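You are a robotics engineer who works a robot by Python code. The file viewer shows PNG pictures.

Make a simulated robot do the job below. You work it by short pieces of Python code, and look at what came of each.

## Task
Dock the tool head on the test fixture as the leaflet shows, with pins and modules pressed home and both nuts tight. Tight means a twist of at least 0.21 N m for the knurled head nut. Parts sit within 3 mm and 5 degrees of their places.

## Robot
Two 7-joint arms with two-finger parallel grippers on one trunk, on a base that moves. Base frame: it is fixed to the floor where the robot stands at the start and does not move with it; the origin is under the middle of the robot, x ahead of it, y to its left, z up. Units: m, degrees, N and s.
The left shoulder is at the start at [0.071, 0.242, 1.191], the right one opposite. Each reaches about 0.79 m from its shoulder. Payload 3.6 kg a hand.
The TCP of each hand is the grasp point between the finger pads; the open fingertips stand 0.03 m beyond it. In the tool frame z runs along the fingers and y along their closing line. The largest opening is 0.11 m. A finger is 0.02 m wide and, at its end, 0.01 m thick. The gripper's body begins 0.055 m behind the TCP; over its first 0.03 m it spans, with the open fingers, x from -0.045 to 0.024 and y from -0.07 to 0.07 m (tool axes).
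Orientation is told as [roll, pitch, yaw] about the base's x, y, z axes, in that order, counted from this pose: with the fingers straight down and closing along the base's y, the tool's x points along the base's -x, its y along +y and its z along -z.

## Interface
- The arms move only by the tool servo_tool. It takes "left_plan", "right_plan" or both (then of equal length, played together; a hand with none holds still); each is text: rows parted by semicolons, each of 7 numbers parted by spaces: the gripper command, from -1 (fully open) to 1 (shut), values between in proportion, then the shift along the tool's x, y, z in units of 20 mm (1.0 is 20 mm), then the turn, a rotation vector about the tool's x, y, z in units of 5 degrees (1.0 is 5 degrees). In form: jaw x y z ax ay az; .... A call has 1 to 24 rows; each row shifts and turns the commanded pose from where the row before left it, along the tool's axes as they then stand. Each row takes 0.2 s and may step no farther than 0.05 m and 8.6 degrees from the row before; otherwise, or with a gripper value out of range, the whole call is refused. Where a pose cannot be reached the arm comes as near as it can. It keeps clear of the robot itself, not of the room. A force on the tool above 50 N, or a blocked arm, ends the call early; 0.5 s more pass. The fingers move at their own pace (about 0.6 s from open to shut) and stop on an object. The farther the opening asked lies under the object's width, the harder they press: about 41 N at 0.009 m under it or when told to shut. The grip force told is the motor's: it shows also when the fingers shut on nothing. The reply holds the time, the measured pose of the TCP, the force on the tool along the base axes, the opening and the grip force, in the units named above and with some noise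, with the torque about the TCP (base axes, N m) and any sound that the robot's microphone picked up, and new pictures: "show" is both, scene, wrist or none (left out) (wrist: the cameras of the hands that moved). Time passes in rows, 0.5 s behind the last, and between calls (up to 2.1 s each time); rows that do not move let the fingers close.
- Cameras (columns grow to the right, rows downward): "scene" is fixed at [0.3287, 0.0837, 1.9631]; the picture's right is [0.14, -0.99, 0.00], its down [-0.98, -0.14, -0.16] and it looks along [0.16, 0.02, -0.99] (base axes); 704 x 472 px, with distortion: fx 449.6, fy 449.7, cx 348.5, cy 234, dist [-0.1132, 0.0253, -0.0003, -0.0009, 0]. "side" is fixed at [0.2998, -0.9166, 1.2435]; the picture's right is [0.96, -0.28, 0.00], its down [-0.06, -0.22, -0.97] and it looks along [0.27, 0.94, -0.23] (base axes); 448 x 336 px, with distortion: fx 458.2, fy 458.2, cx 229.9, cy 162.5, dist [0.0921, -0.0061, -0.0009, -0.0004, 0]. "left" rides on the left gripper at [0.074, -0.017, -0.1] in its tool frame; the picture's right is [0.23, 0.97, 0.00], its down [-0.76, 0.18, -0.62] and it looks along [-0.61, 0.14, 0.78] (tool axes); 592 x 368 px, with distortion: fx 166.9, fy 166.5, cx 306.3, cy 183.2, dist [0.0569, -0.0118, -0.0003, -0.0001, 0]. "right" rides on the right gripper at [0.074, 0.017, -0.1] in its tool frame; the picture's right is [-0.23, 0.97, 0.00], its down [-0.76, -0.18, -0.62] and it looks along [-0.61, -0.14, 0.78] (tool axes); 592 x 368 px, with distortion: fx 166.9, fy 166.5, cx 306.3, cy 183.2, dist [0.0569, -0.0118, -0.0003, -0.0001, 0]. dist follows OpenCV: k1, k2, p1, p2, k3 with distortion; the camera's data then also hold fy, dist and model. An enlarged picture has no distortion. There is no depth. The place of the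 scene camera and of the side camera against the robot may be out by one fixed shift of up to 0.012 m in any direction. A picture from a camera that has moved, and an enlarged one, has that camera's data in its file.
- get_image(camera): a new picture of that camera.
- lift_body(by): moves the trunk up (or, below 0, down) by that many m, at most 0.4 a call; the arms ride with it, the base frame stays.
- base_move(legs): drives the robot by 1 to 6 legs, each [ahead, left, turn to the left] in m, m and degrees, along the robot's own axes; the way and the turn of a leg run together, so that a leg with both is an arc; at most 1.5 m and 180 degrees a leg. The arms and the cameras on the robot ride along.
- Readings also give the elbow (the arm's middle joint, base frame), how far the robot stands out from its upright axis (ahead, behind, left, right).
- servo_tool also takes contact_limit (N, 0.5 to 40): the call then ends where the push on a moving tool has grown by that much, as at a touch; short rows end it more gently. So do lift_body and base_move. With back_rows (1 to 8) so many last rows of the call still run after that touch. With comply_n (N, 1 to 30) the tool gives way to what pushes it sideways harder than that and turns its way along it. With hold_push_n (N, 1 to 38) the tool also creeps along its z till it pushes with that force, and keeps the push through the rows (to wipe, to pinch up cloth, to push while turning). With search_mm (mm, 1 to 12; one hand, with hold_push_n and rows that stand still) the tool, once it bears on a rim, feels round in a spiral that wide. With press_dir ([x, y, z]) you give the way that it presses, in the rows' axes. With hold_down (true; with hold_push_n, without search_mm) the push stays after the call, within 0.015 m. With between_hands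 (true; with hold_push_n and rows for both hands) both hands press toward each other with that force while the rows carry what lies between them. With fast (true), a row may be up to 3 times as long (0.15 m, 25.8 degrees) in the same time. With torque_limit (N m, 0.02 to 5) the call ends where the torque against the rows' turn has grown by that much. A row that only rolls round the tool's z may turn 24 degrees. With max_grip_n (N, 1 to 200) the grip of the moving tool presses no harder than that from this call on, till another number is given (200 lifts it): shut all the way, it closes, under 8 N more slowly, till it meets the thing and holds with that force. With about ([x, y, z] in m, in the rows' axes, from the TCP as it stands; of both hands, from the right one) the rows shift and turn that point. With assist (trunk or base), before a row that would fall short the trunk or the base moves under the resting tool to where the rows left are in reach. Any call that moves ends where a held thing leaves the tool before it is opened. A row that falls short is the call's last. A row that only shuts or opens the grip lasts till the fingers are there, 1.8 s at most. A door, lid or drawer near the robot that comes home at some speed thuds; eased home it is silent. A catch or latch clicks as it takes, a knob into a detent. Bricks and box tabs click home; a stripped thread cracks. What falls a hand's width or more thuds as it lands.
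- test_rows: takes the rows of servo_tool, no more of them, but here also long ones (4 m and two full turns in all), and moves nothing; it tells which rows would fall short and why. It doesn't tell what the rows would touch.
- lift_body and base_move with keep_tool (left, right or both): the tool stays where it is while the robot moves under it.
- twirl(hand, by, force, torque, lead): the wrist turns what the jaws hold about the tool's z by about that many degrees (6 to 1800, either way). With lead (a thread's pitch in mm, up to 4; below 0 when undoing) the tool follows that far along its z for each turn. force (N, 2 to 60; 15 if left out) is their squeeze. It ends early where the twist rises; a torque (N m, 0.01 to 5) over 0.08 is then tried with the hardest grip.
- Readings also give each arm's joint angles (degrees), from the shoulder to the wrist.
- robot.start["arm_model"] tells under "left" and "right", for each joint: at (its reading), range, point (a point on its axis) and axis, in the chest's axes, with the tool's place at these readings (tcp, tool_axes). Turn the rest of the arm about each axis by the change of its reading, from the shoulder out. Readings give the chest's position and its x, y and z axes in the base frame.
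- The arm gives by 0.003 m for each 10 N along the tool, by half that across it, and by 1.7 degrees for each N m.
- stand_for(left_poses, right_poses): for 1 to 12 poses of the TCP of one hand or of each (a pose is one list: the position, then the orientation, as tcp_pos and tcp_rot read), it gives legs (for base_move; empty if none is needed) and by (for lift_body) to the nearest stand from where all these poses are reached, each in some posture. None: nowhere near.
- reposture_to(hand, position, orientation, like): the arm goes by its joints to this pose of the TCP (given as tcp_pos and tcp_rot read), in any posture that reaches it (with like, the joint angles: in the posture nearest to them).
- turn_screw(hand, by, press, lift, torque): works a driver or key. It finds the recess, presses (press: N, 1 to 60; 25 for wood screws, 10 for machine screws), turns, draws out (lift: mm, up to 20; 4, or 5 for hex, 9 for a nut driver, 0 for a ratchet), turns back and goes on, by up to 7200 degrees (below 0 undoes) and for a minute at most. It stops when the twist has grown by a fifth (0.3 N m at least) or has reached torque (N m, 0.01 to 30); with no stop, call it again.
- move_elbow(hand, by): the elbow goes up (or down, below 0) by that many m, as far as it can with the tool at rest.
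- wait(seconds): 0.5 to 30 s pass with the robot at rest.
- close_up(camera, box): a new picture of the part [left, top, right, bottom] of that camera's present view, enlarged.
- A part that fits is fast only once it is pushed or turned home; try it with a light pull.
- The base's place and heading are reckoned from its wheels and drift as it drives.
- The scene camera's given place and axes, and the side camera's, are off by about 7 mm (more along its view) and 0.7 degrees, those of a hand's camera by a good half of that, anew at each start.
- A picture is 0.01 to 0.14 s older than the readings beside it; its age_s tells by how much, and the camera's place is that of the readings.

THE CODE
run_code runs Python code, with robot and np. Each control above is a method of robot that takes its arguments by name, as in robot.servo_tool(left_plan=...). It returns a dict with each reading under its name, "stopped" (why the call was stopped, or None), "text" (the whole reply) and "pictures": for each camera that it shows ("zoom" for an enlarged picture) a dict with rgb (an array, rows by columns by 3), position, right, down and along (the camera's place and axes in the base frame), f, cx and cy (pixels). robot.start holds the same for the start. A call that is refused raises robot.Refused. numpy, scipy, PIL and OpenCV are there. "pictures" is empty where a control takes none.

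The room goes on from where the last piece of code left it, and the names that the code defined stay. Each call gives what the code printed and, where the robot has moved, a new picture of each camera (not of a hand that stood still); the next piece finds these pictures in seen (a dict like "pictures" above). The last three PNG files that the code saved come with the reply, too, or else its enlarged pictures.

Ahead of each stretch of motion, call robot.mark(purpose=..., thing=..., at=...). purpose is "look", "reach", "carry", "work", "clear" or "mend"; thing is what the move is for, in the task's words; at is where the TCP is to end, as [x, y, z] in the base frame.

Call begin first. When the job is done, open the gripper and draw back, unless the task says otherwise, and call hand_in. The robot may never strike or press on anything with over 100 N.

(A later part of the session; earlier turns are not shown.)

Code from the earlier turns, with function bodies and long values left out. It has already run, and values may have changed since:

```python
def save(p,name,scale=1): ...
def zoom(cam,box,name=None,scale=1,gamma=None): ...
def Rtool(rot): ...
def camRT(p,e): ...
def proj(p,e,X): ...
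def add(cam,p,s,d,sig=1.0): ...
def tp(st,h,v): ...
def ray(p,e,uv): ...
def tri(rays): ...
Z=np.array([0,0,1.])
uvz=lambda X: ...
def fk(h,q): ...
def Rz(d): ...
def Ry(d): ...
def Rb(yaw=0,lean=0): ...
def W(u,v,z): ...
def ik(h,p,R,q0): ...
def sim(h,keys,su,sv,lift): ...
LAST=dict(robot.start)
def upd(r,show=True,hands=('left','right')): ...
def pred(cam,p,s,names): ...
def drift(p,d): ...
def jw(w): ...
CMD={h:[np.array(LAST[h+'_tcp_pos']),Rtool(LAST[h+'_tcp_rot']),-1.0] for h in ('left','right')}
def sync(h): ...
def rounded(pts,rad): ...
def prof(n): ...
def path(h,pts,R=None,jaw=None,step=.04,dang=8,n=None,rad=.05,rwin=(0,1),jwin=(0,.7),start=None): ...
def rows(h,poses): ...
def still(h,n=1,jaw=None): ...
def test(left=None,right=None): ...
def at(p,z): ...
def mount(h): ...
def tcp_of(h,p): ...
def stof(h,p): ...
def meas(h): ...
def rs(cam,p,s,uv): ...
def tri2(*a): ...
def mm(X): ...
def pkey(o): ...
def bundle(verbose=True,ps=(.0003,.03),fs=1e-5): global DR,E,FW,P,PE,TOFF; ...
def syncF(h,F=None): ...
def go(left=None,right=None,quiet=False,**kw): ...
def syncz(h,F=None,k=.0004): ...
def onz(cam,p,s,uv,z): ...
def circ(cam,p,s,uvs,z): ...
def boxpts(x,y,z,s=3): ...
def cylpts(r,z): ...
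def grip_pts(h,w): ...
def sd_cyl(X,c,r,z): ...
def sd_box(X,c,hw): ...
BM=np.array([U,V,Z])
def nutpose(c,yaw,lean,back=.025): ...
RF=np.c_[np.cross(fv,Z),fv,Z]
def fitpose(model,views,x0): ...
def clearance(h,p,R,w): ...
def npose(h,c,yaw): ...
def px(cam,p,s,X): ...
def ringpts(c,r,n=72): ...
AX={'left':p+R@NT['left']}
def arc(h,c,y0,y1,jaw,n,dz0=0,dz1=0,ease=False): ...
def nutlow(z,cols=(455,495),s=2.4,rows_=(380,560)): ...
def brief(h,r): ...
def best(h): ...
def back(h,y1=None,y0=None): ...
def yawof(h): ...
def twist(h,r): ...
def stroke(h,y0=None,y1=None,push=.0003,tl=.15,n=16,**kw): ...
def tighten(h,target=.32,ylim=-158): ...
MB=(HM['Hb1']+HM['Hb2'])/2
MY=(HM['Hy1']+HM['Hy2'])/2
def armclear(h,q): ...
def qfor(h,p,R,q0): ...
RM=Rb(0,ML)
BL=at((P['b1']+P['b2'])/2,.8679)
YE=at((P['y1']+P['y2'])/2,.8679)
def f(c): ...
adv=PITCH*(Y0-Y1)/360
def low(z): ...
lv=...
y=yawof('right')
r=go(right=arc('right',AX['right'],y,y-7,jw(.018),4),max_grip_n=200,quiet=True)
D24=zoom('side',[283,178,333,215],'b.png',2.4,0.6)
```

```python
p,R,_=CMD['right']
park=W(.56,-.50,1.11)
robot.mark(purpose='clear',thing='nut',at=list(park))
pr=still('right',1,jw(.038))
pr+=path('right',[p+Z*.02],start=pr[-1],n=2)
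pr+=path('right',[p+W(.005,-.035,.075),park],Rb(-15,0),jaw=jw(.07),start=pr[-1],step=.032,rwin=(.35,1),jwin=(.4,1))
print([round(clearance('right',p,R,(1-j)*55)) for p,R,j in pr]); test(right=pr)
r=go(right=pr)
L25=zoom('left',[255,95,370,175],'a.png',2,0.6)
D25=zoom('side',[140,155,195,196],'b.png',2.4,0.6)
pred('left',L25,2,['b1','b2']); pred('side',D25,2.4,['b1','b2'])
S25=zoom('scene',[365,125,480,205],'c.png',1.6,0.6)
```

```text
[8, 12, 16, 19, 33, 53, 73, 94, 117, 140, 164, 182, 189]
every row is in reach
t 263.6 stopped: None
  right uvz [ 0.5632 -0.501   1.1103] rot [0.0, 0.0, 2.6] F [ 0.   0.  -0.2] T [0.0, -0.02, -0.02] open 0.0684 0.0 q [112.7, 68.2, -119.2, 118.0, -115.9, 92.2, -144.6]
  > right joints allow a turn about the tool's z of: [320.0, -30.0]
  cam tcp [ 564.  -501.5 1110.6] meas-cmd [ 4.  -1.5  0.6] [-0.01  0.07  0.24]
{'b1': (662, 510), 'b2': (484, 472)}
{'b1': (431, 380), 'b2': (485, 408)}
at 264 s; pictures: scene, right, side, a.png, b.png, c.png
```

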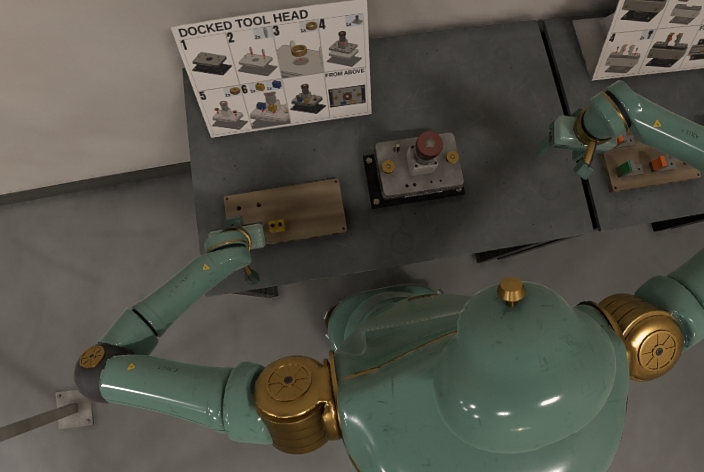

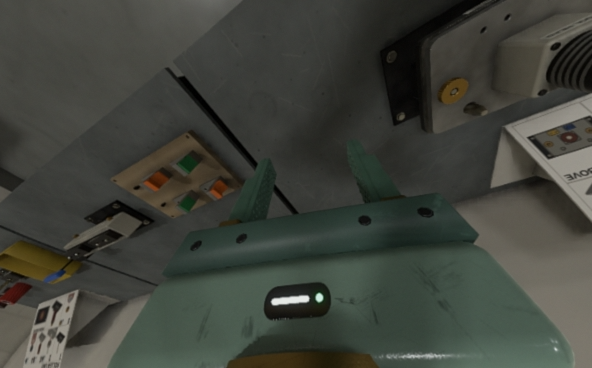

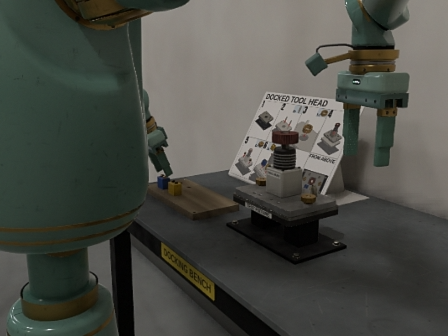

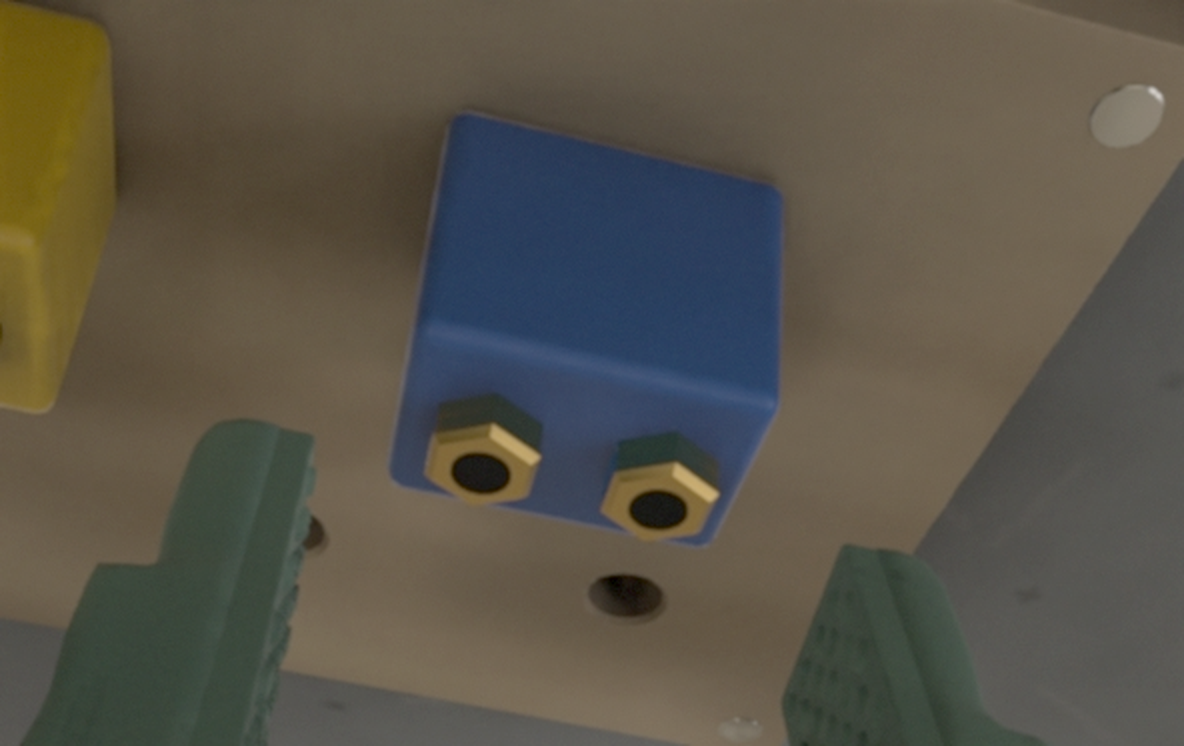

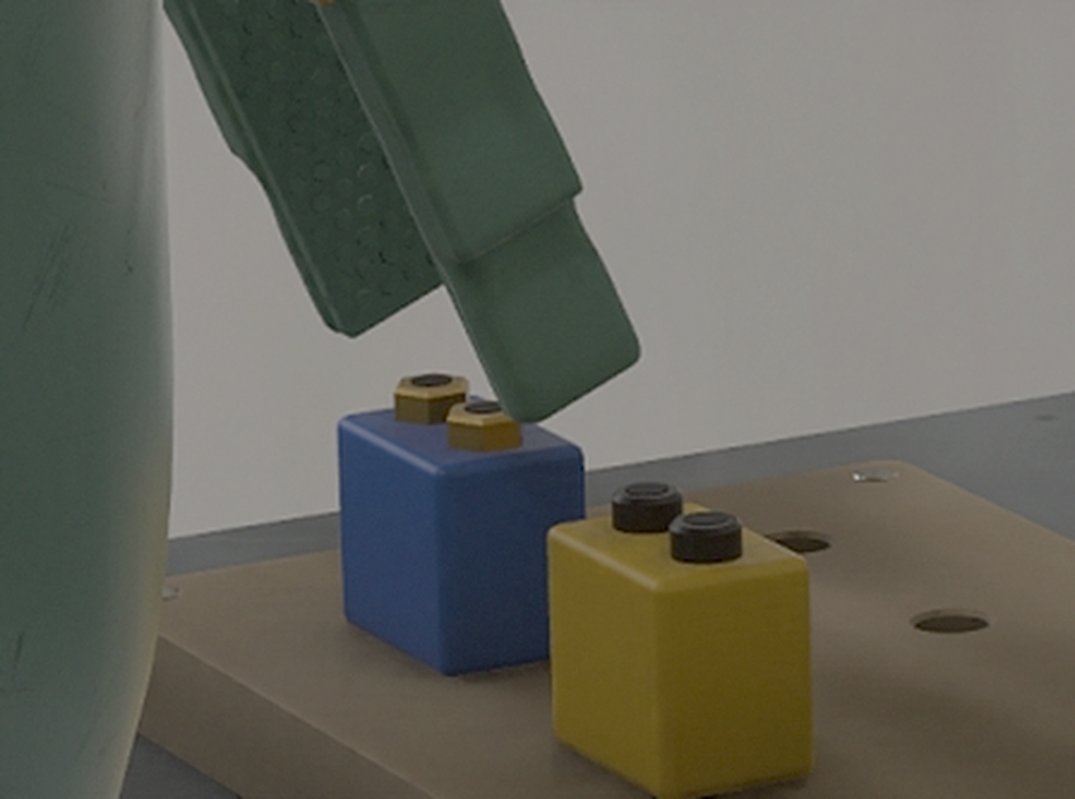

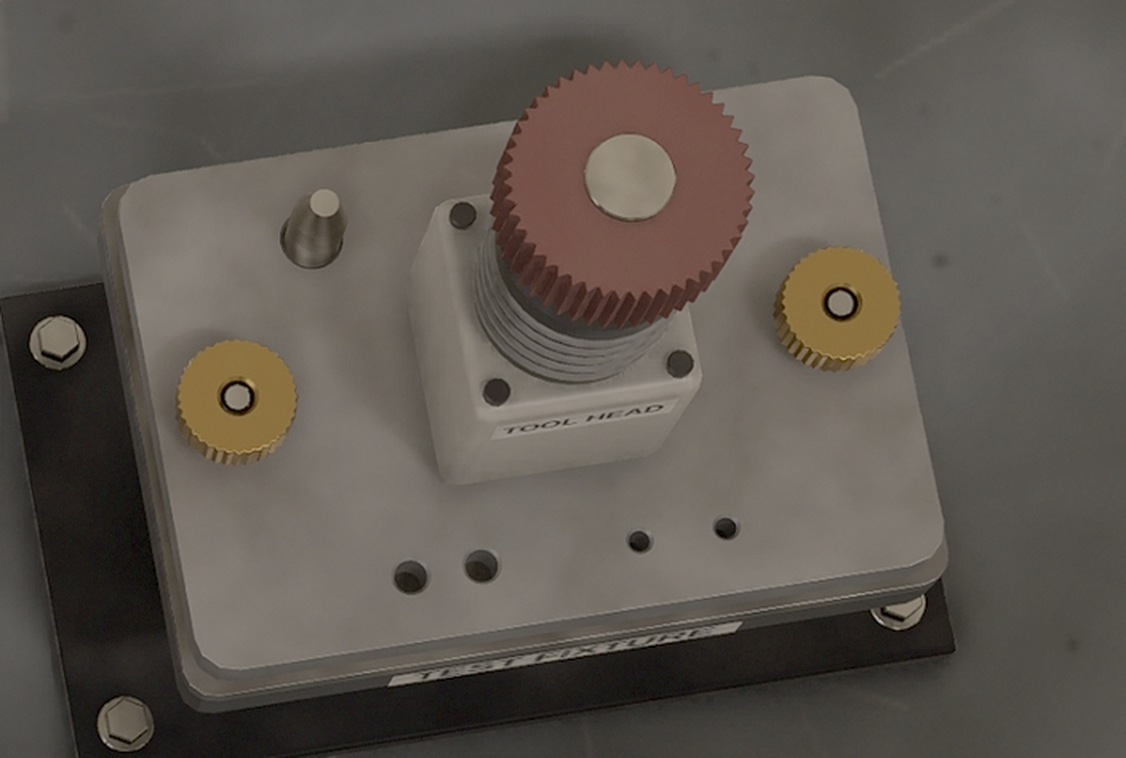

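```python
ZP=.9472
HB=[onz('scene',S25,1.6,uv,ZP) for uv in ((410,577),(481,566))]; HY=[onz('scene',S25,1.6,uv,ZP) for uv in ((639,541),(725,528))]
print([mm(x) for x in HB+HY], mm(P['ctr']+RF@MB), mm(P['ctr']+RF@MY))
b=(tri2(('left',L25,2,(658,510)),('side',D25,2.4,(431,380)))+tri2(('left',L25,2,(480,473)),('side',D25,2.4,(484,407))))/2
pp=tri2(('left',L25,2,(844,545)),('side',D25,2.4,(350,338))); pm=tri2(('left',L25,2,(315,436)),('side',D25,2.4,(500,405)))
m,M=tcp_of('left',L25); tc=(pp+pm)/2-M[:,0]*.0095
p,R,j=CMD['left']
d=b-Z*(.9047-.8679-.021)+R[:,2]*.012-tc
print(mm(b),(tc-m)@M*1000,mm(d)); assert np.linalg.norm(d[:2])<.005 and -.038<d[2]<-.031
g=p+d
robot.mark(purpose='reach',thing='blue module',at=list(g))
pl=path('left',[g],step=.014); pl+=[[g,R,1.]]*2
r=go(pl)
assert .032<r['left_opening']<.04
goff=g-BL; print(mm(goff))
t=at(P['ctr'],ZP)+RF@MB+goff+Z*.016
pl=path('left',[g+Z*.02],n=2)
pl+=path('left',[at(g,1.01),t+W(-.025,.09,.025),t+W(-.004,0,.022),t],start=pl[-1],step=.038,rad=.05)
print(len(pl),[round(clearance('left',p,R,36)) for p,R,_ in pl],[round(clearance('left',t-Z*dz,R,36),1) for dz in (0,.004,.008,.012,.016,.02)]); test(pl)
```

```text
[array([ 578.2, -201.6,  947.2]), array([ 578.1, -219.6,  947.2]), array([ 578. , -259.6,  947.2]), array([ 577.8, -281.5,  947.2])] [ 578.3 -211.3  935.1] [ 578.1 -271.2  935.1]
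[545.4 183.1 905. ] [ 1.4537 -0.8462 29.6729] [  0.7  -0.9 -34.4]
t 265.5 stopped: None
  left uvz [0.5408 0.1836 0.9042] rot [-0.1, -22.9, 17.2] F [0.1 0.5 1.1] T [0.03, -0.04, -0.02] open 0.0356 40.6 q [44.0, 71.6, -84.9, 114.6, 46.8, -55.9, 80.1]
  > left_mean force: [0.07, 0.49, 1.17]
  > right_mean force: [0.48, -0.42, 0.0]
  > left joints allow a turn about the tool's z of: [280.0, -100.0]
  cam tcp [541.5 185.1 903.9] meas-cmd [ 1.1  2.  -1.2] [-0.11  0.02 -0.29]
[-5.3 -0.4 37.2]
17 [333, 333, 334, 338, 335, 304, 268, 232, 196, 162, 128, 97, 68, 36, 12, 6, 4] [np.float64(3.9), np.float64(3.9), np.float64(3.9), np.float64(3.9), np.float64(3.9), np.float64(3.9)]
every row is in reach
at 266 s; pictures: scene, left, side
```

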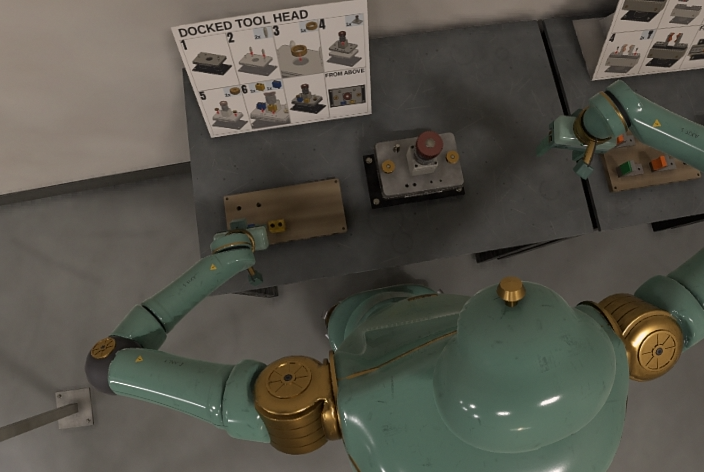

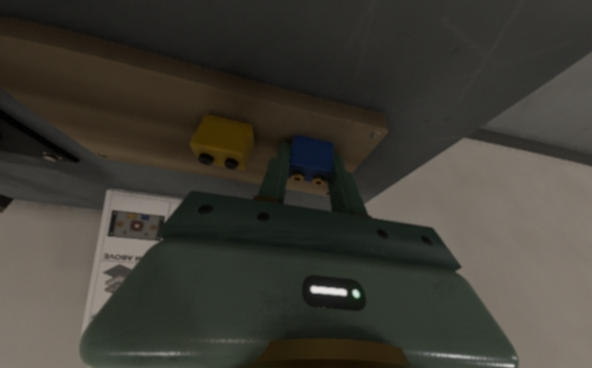

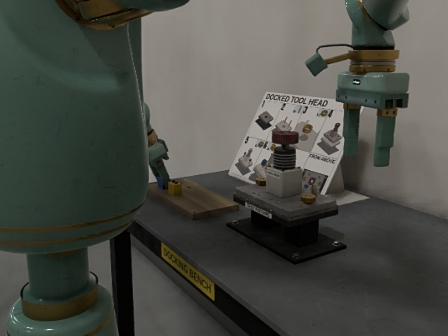

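```python
t=t+W(-.001,0,0)
pl=path('left',[g+Z*.02],n=2)
pl+=path('left',[at(g,1.015),t+W(-.025,.09,.025),t+W(-.005,0,.022),t],start=pl[-1],step=.036,rad=.05)
robot.mark(purpose='carry',thing='blue module',at=list(t-Z*.016))
r=go(pl)
L26=zoom('left',[255,105,370,195],'a.png',2,0.6)
D26=zoom('side',[232,170,282,207],'b.png',2.4,0.6)
```

```text
t 269.5 stopped: None
  left uvz [ 0.5717 -0.2113  1.0028] rot [-0.1, -22.8, 17.1] F [ 0.7 -0.4 -0.5] T [-0.02, 0.04, 0.03] open 0.0356 40.8 q [62.1, 6.1, -87.3, 100.5, 75.6, -116.3, 128.8]
  > left joints allow a turn about the tool's z of: [300.0, -70.0]
  cam tcp [ 572.3 -211.4 1003.2] meas-cmd [0.3 0.2 2.8] [-0.14  0.05 -0.3 ]
at 270 s; pictures: scene, left, side, a.png, b.png
```

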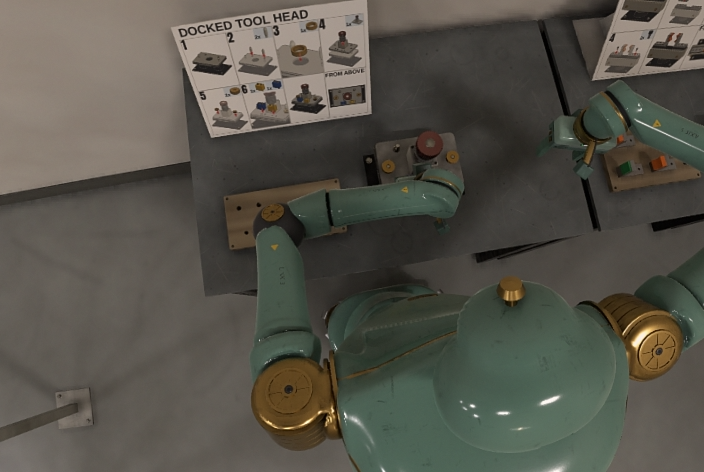

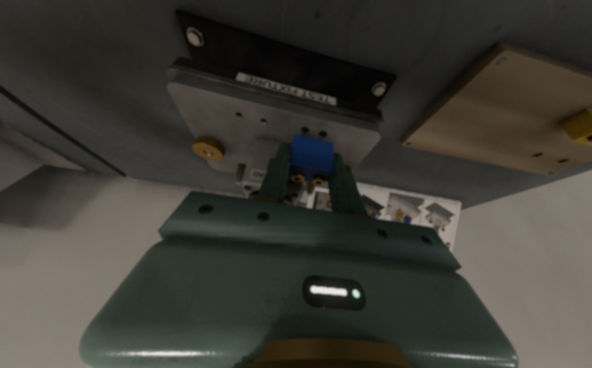

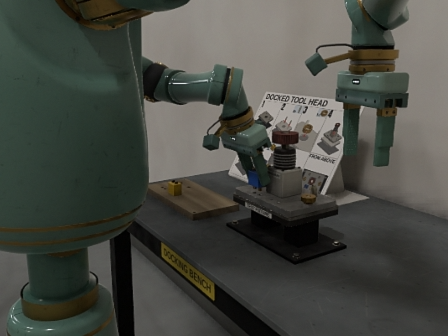

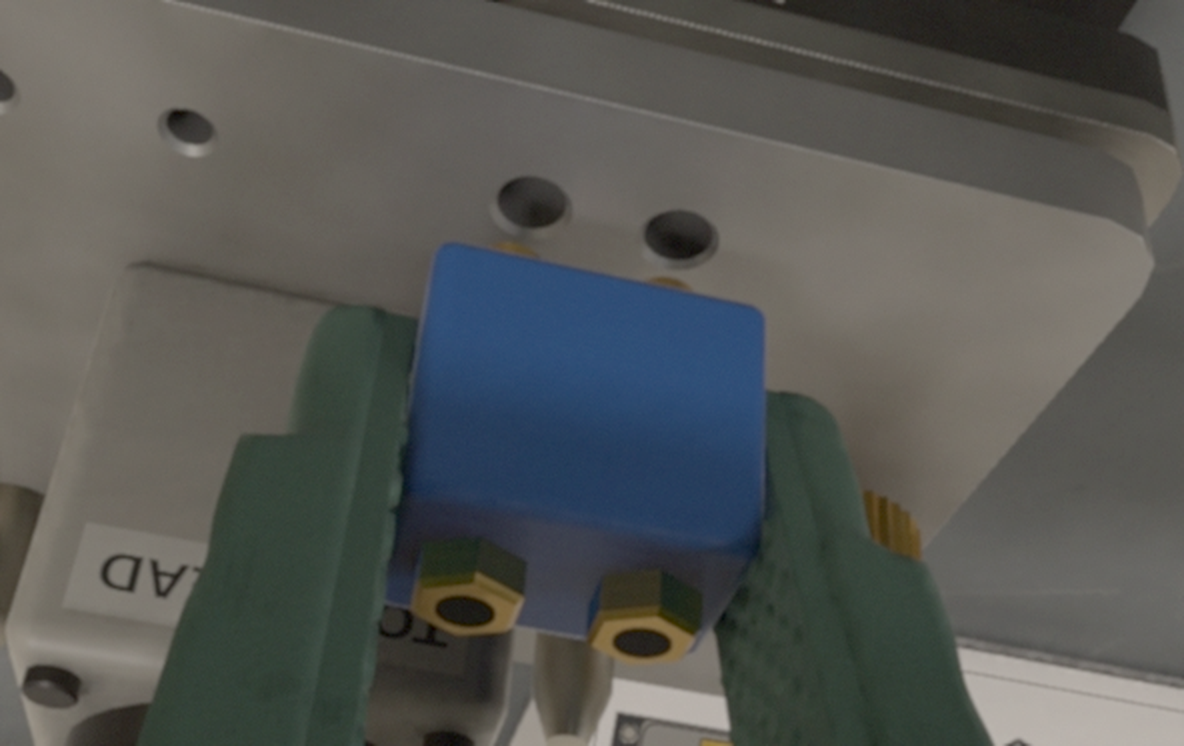

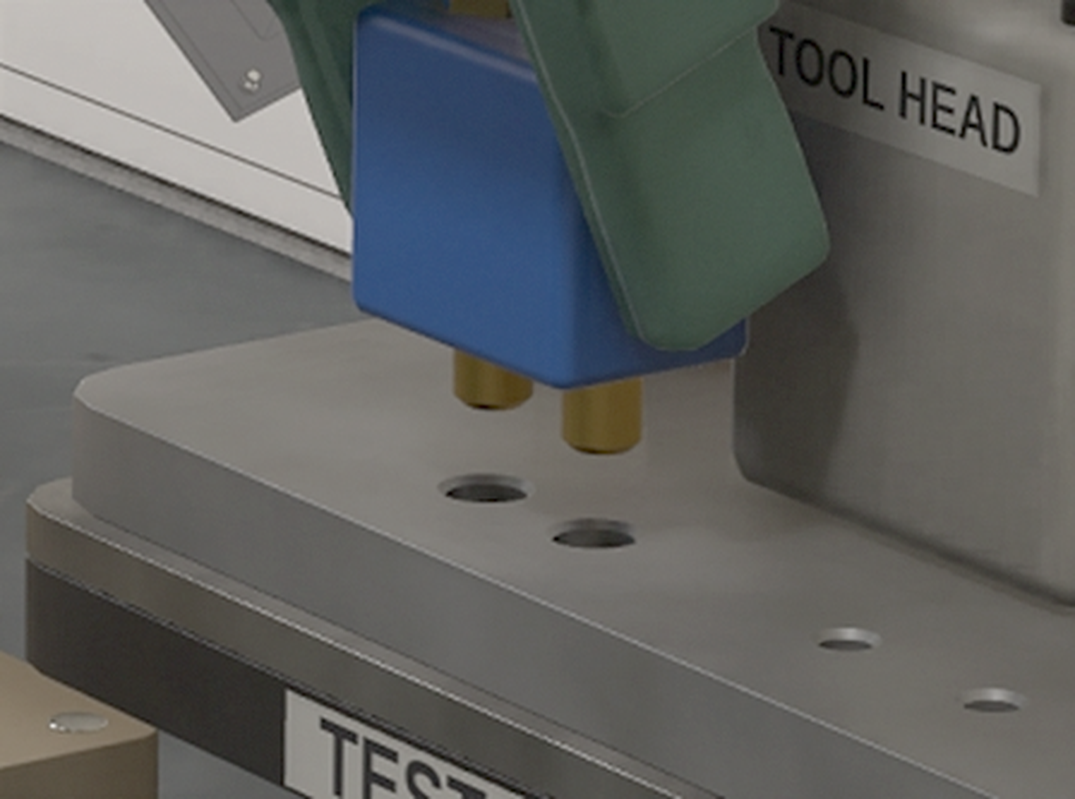

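```python
h1=tri2(('left',L26,2,(680,239)),('side',D26,2.4,(486,487))); h2=tri2(('left',L26,2,(531,206)),('side',D26,2.4,(594,533)))
q1=tri2(('left',L26,2,(666,304)),('side',D26,2.4,(493,393))); q2=tri2(('left',L26,2,(513,269)),('side',D26,2.4,(601,438)))
print(mm(h1),mm(h2),mm(h1-q1),mm(h2-q2),px('left',L26,2,q1+Z*.046),px('left',L26,2,q2+Z*.046))
d=(h1+h2-q1-q2)/2; assert np.linalg.norm(d[:2])<.0025
p,R,j=CMD['left']; t=p+d*[1,1,0]; z0=t[2]+d[2]
R=Rz(.1)@R
robot.mark(purpose='work',thing='blue module',at=list(at(t,.984)))
pl=[[at(t,z0+dz),R,1.] for dz in (.007,.004,.001,-.0015,-.003)]
r=go(pl,contact_limit=10)
D27=zoom('side',[232,170,282,207],'b.png',2.4,0.6)
```

```text
[ 578.5 -201.8  947.3] [ 578.3 -220.   947.3] [ -0.1   1.1 -10.2] [  0.1   1.1 -10.1] [645.3666 650.8499] [467.2533 617.209 ]
t 271.0 stopped: None
  left uvz [ 0.573  -0.2105  0.9901] rot [-0.3, -23.1, 17.1] F [1.7 0.4 5.2] T [0.05, -0.08, -0.04] open 0.0356 40.6 q [60.7, 6.5, -88.0, 99.8, 72.8, -114.2, 127.4]
  > left joints allow a turn about the tool's z of: [310.0, -70.0]
  cam tcp [ 571.6 -210.2  990.6] meas-cmd [-0.4  0.3  3.4] [-0.14 -0.25 -0.32]
at 271 s; pictures: scene, left, side, b.png
```

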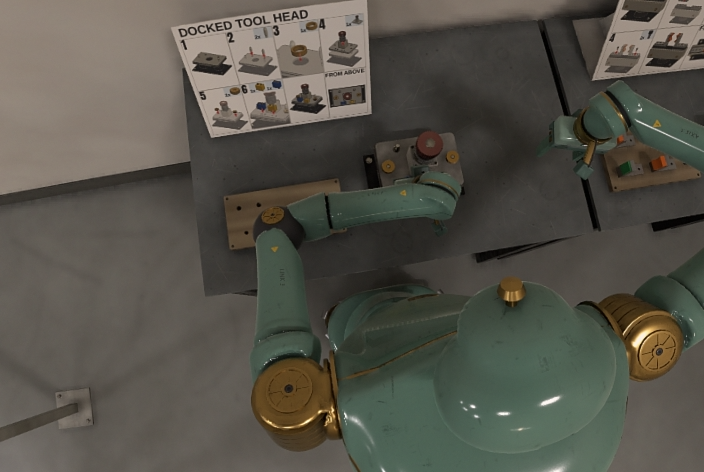

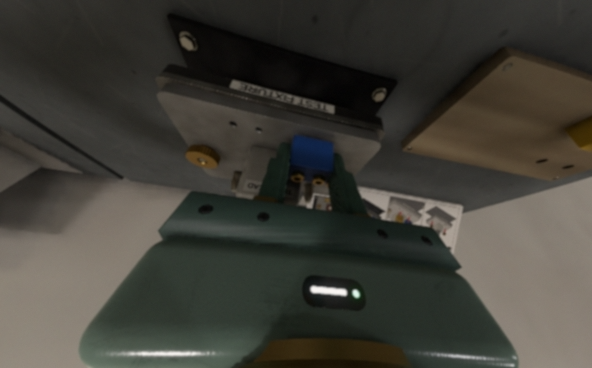

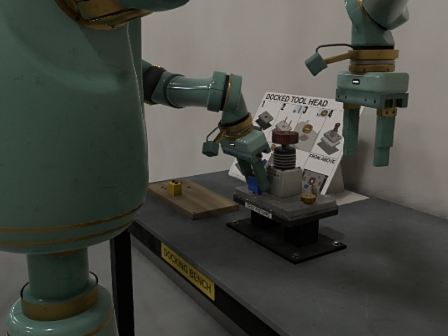

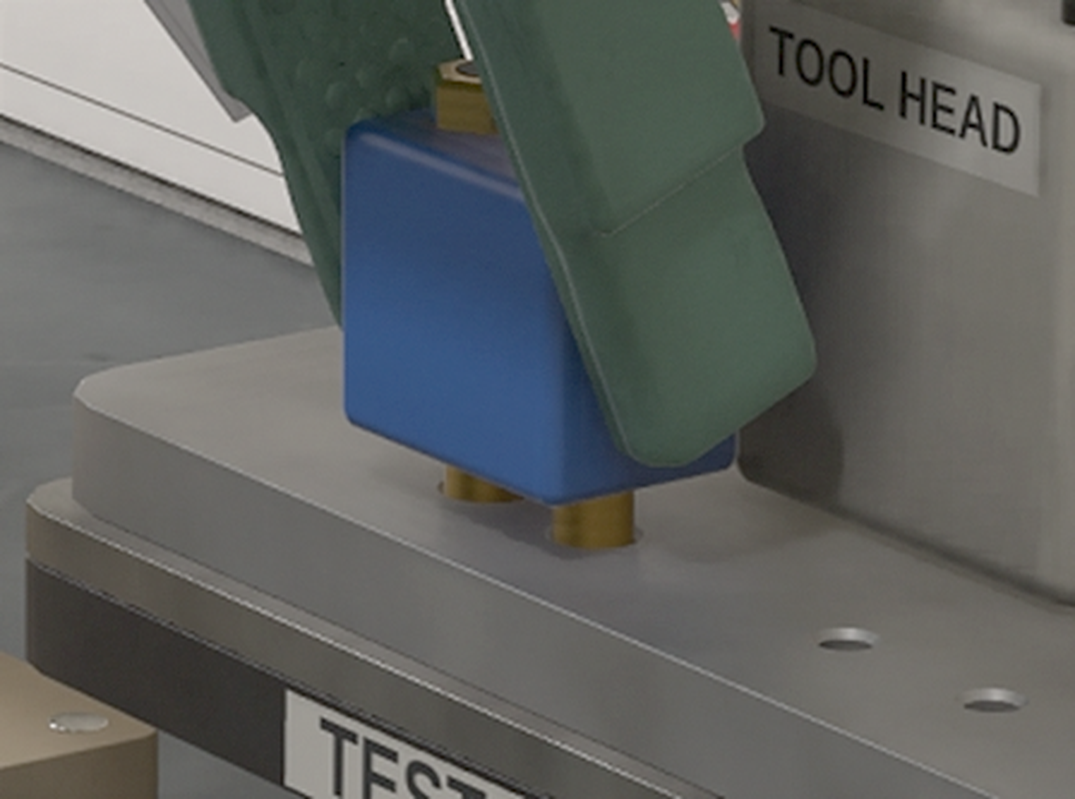

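```python
pd=[float(x) for x in CMD['left'][1].T@(-Z)]
r=go(still('left',9),hold_push_n=26,press_dir=pd)
D27=zoom('side',[232,170,282,207],'b.png',2.4,0.6)
```

```text
t 272.9 stopped: None
  left uvz [ 0.5707 -0.211   0.9855] rot [-0.3, -23.3, 17.1] F [ 0.1  0.3 24.7] T [0.1, 0.06, 0.0] open 0.0356 41.0 q [60.0, 6.5, -88.3, 98.9, 71.3, -113.1, 126.5]
  > left_mean force: [0.8, 0.26, 19.51]
  > right_mean force: [-0.16, 0.13, 0.01]
  > left joints allow a turn about the tool's z of: [310.0, -70.0]
  > heard: snap
  cam tcp [ 570.4 -209.   984.6] meas-cmd [-1.6  1.6 -2.6] [-0.01 -0.38 -0.5 ]
at 273 s; pictures: scene, left, side, b.png
```

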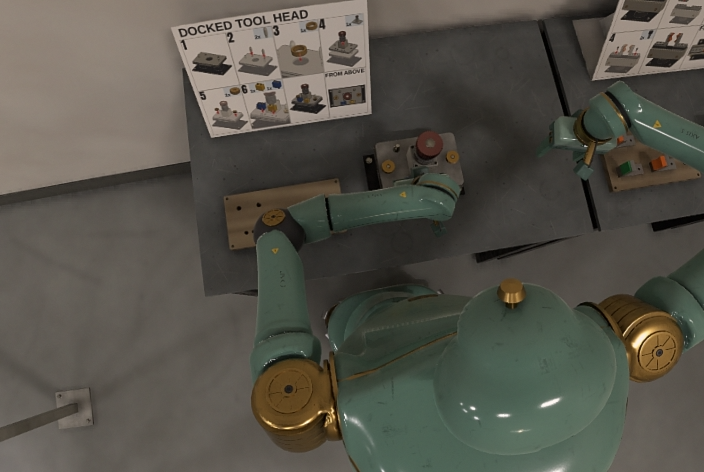

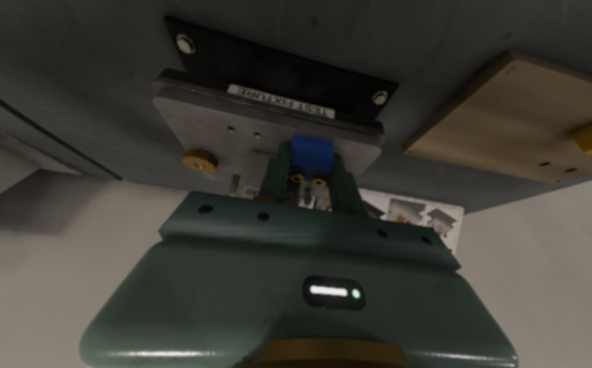

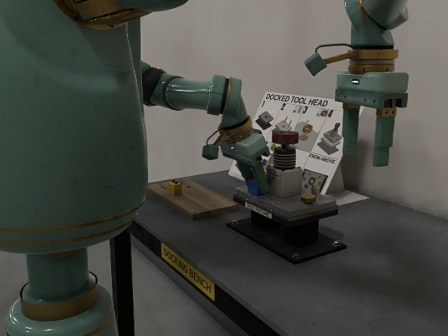

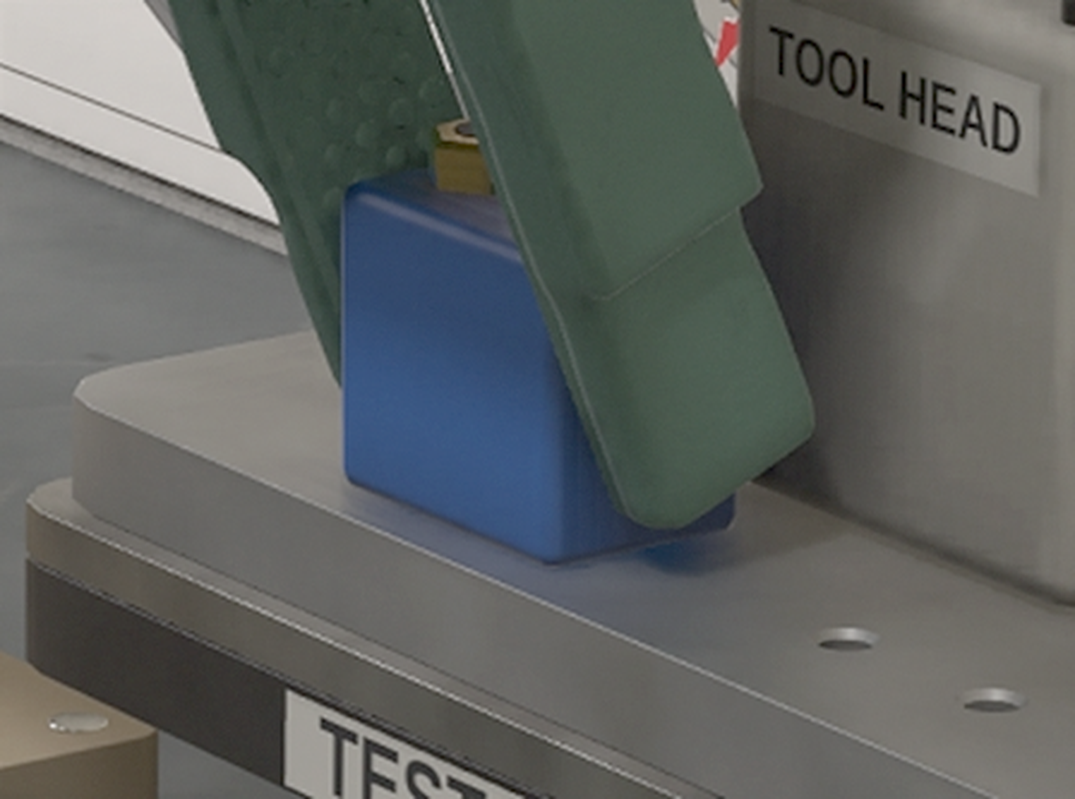

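```python
def pulltest(h,k=.00041):
    p,R,j=CMD[h]; F=LAST[h+'_contact_force'][2]; zc=best(h)[2]; up=(F+4.5)*k
    r=go(**{h:[[p+Z*up*.6,R,j]]+[[p+Z*up,R,j]]*3},quiet=True); F=r[h+'_mean force'][2]; print('F',r[h+'_mean force'],'dz',best(h)[2]-zc)
    if F>-3 and best(h)[2]-zc<.0015:
        p=CMD[h][0]; r=go(**{h:[[p+Z*(F+4.5)*.00045,R,j]]*3},quiet=True); F=r[h+'_mean force'][2]; print('F',r[h+'_mean force'],'dz',best(h)[2]-zc)
    brief(h,r); syncz(h,F); return F
F=pulltest('left')
D27=zoom('side',[232,170,282,207],'b.png',2.4,0.6)
```

```text
F [3.9, -2.48, -2.28] dz -0.00033252191744426174
F [3.8, -0.83, -4.34] dz -0.0003444082656797187
274.5 None [ 571.1 -211.   985.5] [-0.4, -22.9, 17.1] F [ 3.5 -1.5 -4.1] T [-0.08, -0.15, -0.07] 0.0356 40.9 []
at 275 s; pictures: scene, side, b.png
```

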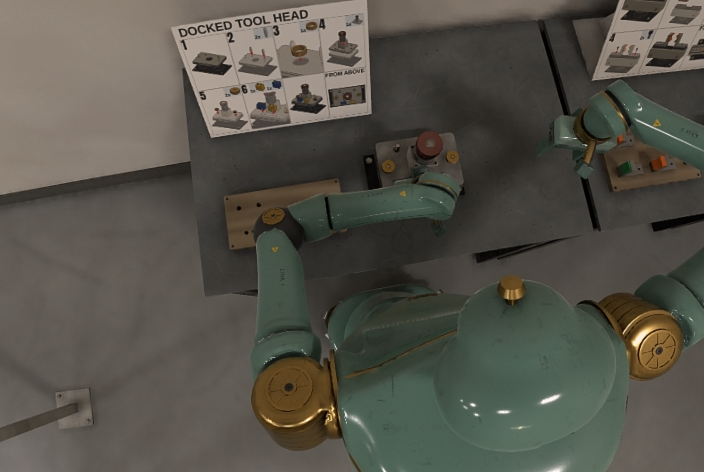

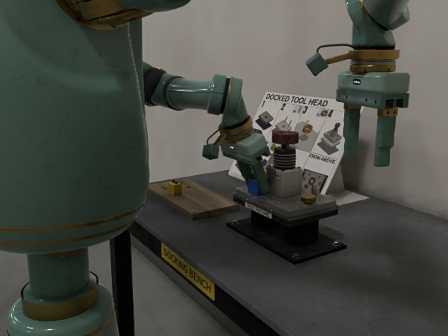

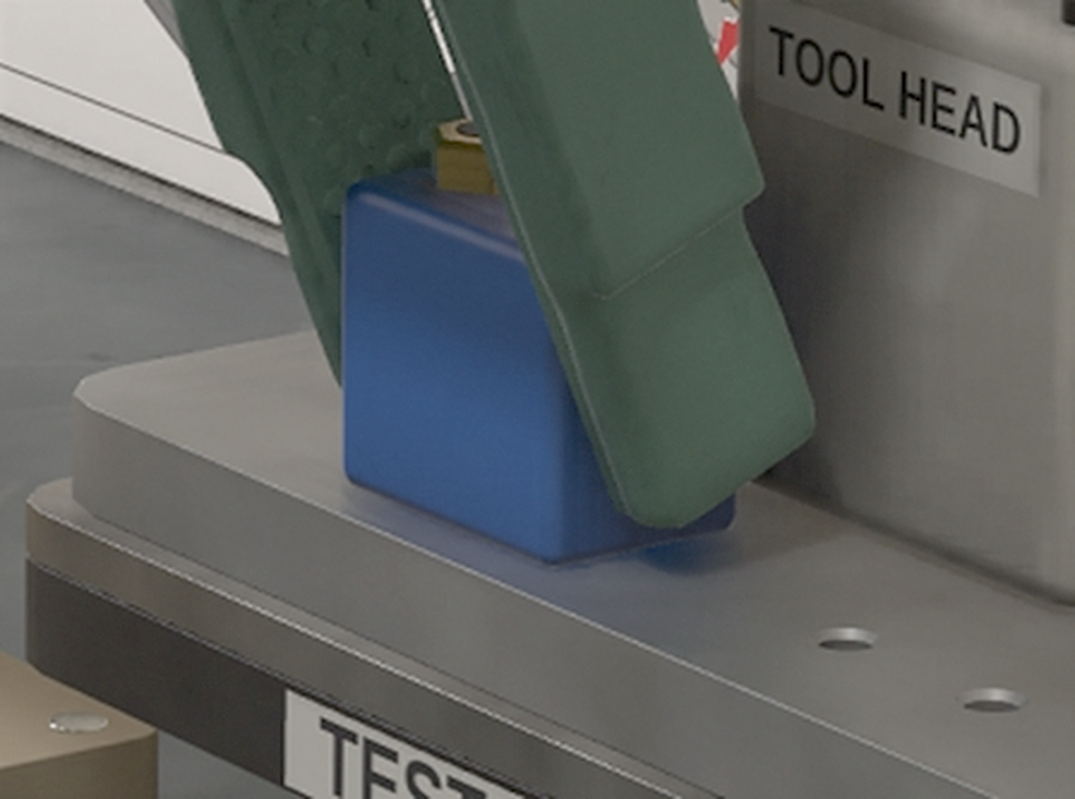

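```python
p,R,j=CMD['left']; up=p-R[:,2]*.042
robot.mark(purpose='clear',thing='blue module',at=list(up))
pl=[[p-Z*.0015,R,jw(.047)]]*2; pl+=path('left',[up],start=pl[-1],n=2)
r=go(pl,quiet=True); print(r['stopped'],mm(best('left')-CMD['left'][0]))
hy=YE+Z*(.021+.034)-RM[:,2]*.018+W(.0015,0,0)
robot.mark(purpose='reach',thing='yellow module',at=list(hy-Z*.034))
pl=path('left',[up+W(-.012,.06,.012),at(hy,1.01),hy],RM,jaw=jw(.052),step=.042)
r=go(pl)
L28=zoom('left',[255,95,370,175],'a.png',2,0.6)
D28=zoom('side',[150,158,205,199],'b.png',2.4,0.6)
pred('left',L28,2,['y1','y2']); pred('side',D28,2.4,['y1','y2'])
```

```text
None [-2.   2.8 -0.6]
t 278.8 stopped: None
  left uvz [0.5391 0.1141 0.9368] rot [-0.2, -23.0, 17.4] F [-0.6  1.  -0.1] T [0.01, -0.01, 0.03] open 0.053 0.1 q [45.1, 65.1, -81.8, 123.6, 50.9, -74.4, 92.1]
  > left joints allow a turn about the tool's z of: [290.0, -90.0]
  cam tcp [541.1 114.6 938.2] meas-cmd [ 1.3  0.9 -1.3] [-0.02 -0.28 -0.05]
{'y1': (673, 509), 'y2': (491, 471)}
{'y1': (453, 434), 'y2': (511, 463)}
at 279 s; pictures: scene, left, side, a.png, b.png
```

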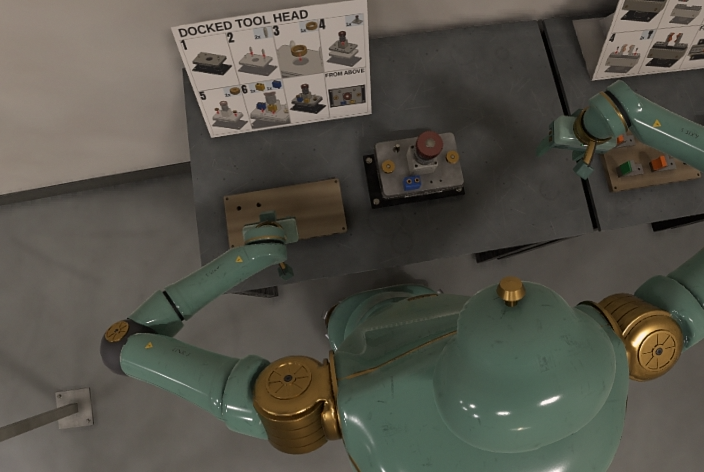

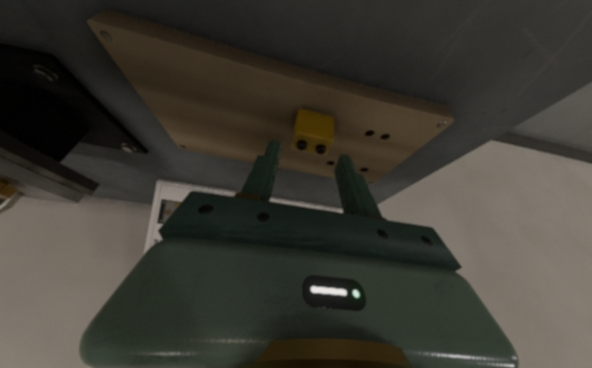

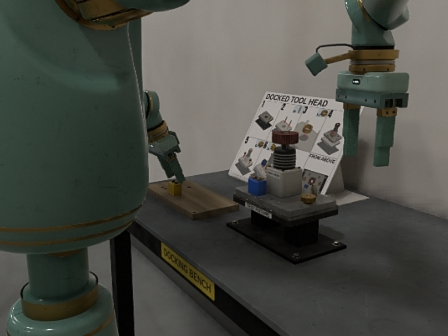

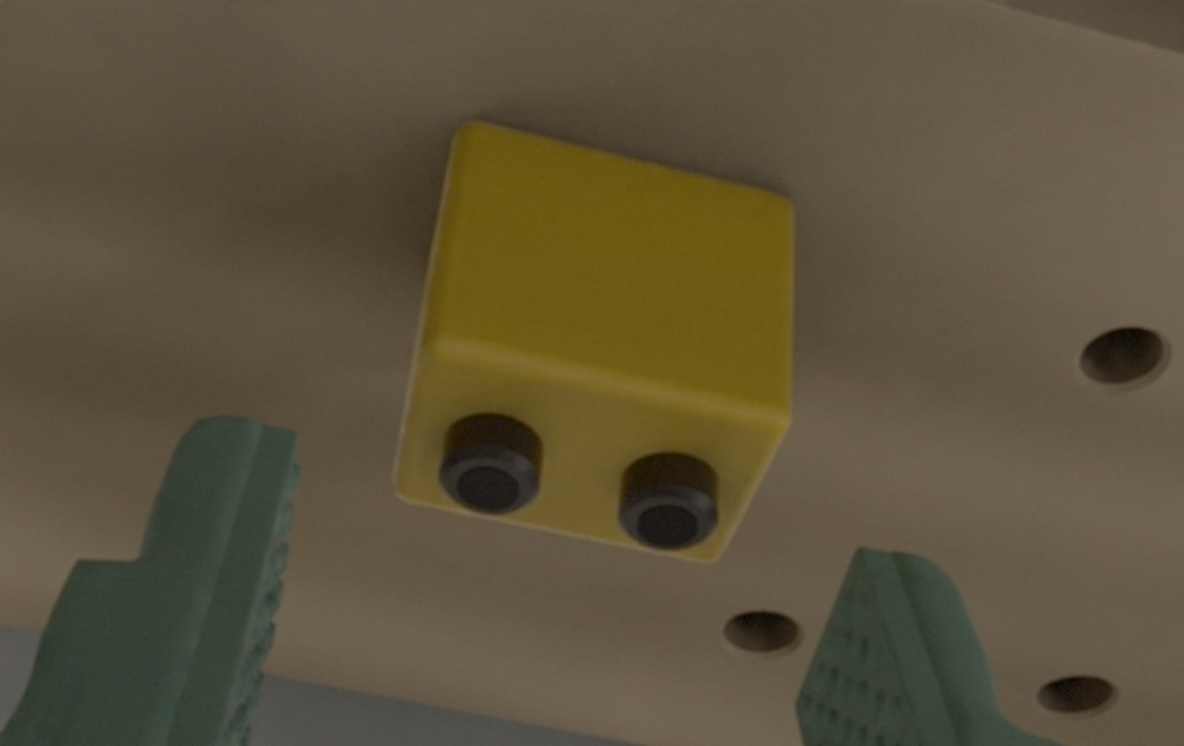

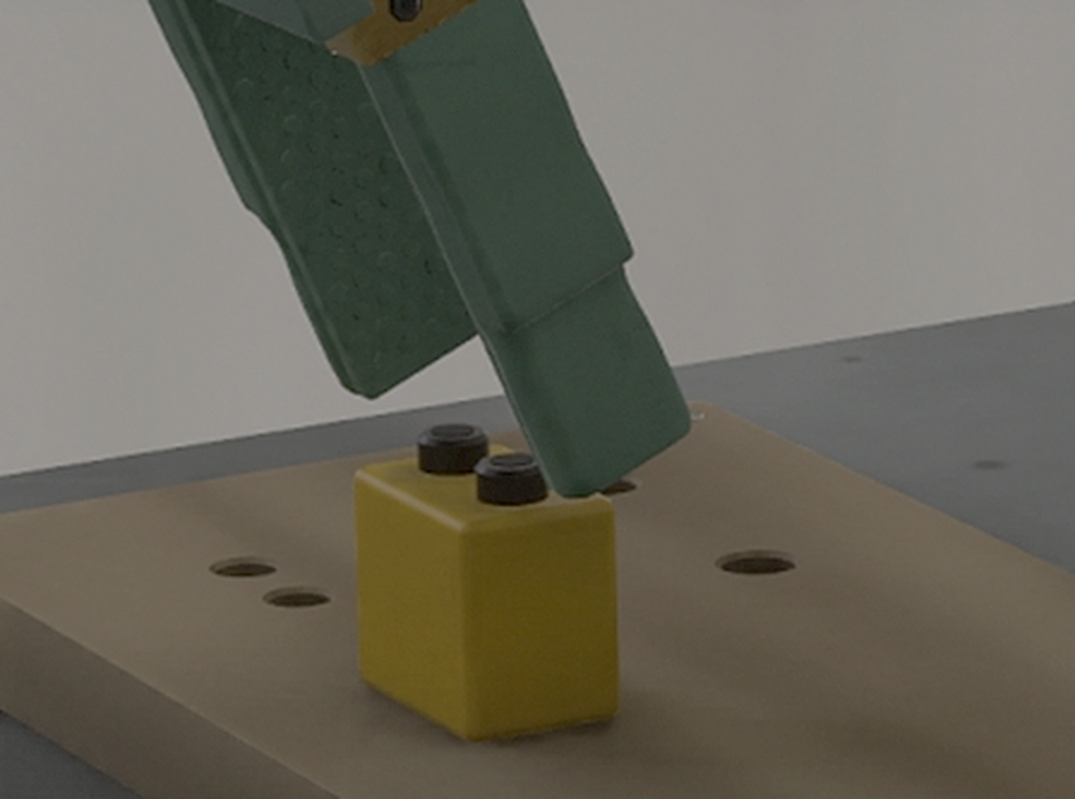

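```python
b=(tri2(('left',L28,2,(667,527)),('side',D28,2.4,(453,430)))+tri2(('left',L28,2,(488,490)),('side',D28,2.4,(511,459))))/2
pp=tri2(('left',L28,2,(859,548)),('side',D28,2.4,(371,399))); pm=tri2(('left',L28,2,(297,433)),('side',D28,2.4,(551,482)))
m,M=tcp_of('left',L28); tc=(pp+pm)/2-M[:,0]*.0095
p,R,j=CMD['left']
d=b-Z*(.9049-.8679-.021)+R[:,2]*.012-tc
print(mm(b),(tc-m)@M*1000,mm(d)); assert np.linalg.norm(d[:2])<.005 and -.038<d[2]<-.03
g=p+d
pl=path('left',[g],step=.014); pl+=[[g,R,1.]]*2
r=go(pl)
assert .032<r['left_opening']<.04
goff=g-YE; print(mm(goff))
t=(HY[0]+HY[1])/2+goff+W(-.001,.0004,.0135)
pl=path('left',[g+Z*.02],n=2)
pl+=path('left',[at(g,1.03),t+W(-.028,.09,.05),t+W(-.016,0,.048),t],start=pl[-1],step=.036,rad=.05)
cl=[round(clearance('left',p,R,36)) for p,R,_ in pl]
cb=[round(sd_box(((boxpts((-13,16),(-34,34),(-10,32))/1000)@BM+p-goff-(HB[0]+HB[1])/2)@BM.T*1000,np.array([0,0,18.5]),np.array([12,18,18.5])).min()) for p,R,_ in pl]
print(len(pl),cl,cb); test(pl)
assert min(cl)>=3 and min(cb)>=6
robot.mark(purpose='carry',thing='yellow module',at=list(t-Z*.016))
r=go(pl)
L29=zoom('left',[255,105,370,195],'a.png',2,0.6)
D29=zoom('side',[250,178,300,215],'b.png',2.4,0.6)
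```

```text
[545.9 113.6 905.3] [ 1.9579 -0.9696 29.638 ] [ -0.5   0.1 -31.9]
t 281.1 stopped: None
  left uvz [0.5402 0.1138 0.9059] rot [-0.3, -23.1, 17.3] F [ 1.  -0.5  0. ] T [0.0, -0.02, -0.01] open 0.0351 40.9 q [42.2, 62.7, -82.5, 118.7, 46.2, -70.3, 91.3]
  > left_mean force: [0.21, 0.08, -0.03]
  > right_mean force: [-0.05, 0.34, -0.06]
  > left joints allow a turn about the tool's z of: [290.0, -90.0]
  cam tcp [540.3 115.4 906.1] meas-cmd [ 1.   1.6 -1.4] [-0.18 -0.06 -0.1 ]
[-6.   0.1 39.7]
19 [270, 271, 272, 273, 275, 260, 230, 198, 167, 138, 110, 86, 59, 40, 34, 32, 17, 9, 6] [275, 274, 273, 272, 271, 254, 222, 188, 154, 120, 87, 53, 23, 15, 16, 14, 6, 8, 8]
every row is in reach
t 285.3 stopped: None
  left uvz [ 0.5693 -0.2697  1.0002] rot [-0.3, -23.1, 17.2] F [-0.5  0.4 -0.5] T [0.0, -0.02, -0.01] open 0.0351 40.5 q [63.2, -4.3, -89.0, 89.4, 75.0, -114.1, 128.8]
  > left joints allow a turn about the tool's z of: [300.0, -60.0]
  cam tcp [ 570.8 -269.7 1001.8] meas-cmd [-0.1  0.3  1.4] [-0.27 -0.08 -0.1 ]
at 285 s; pictures: scene, left, side, a.png, b.png
```

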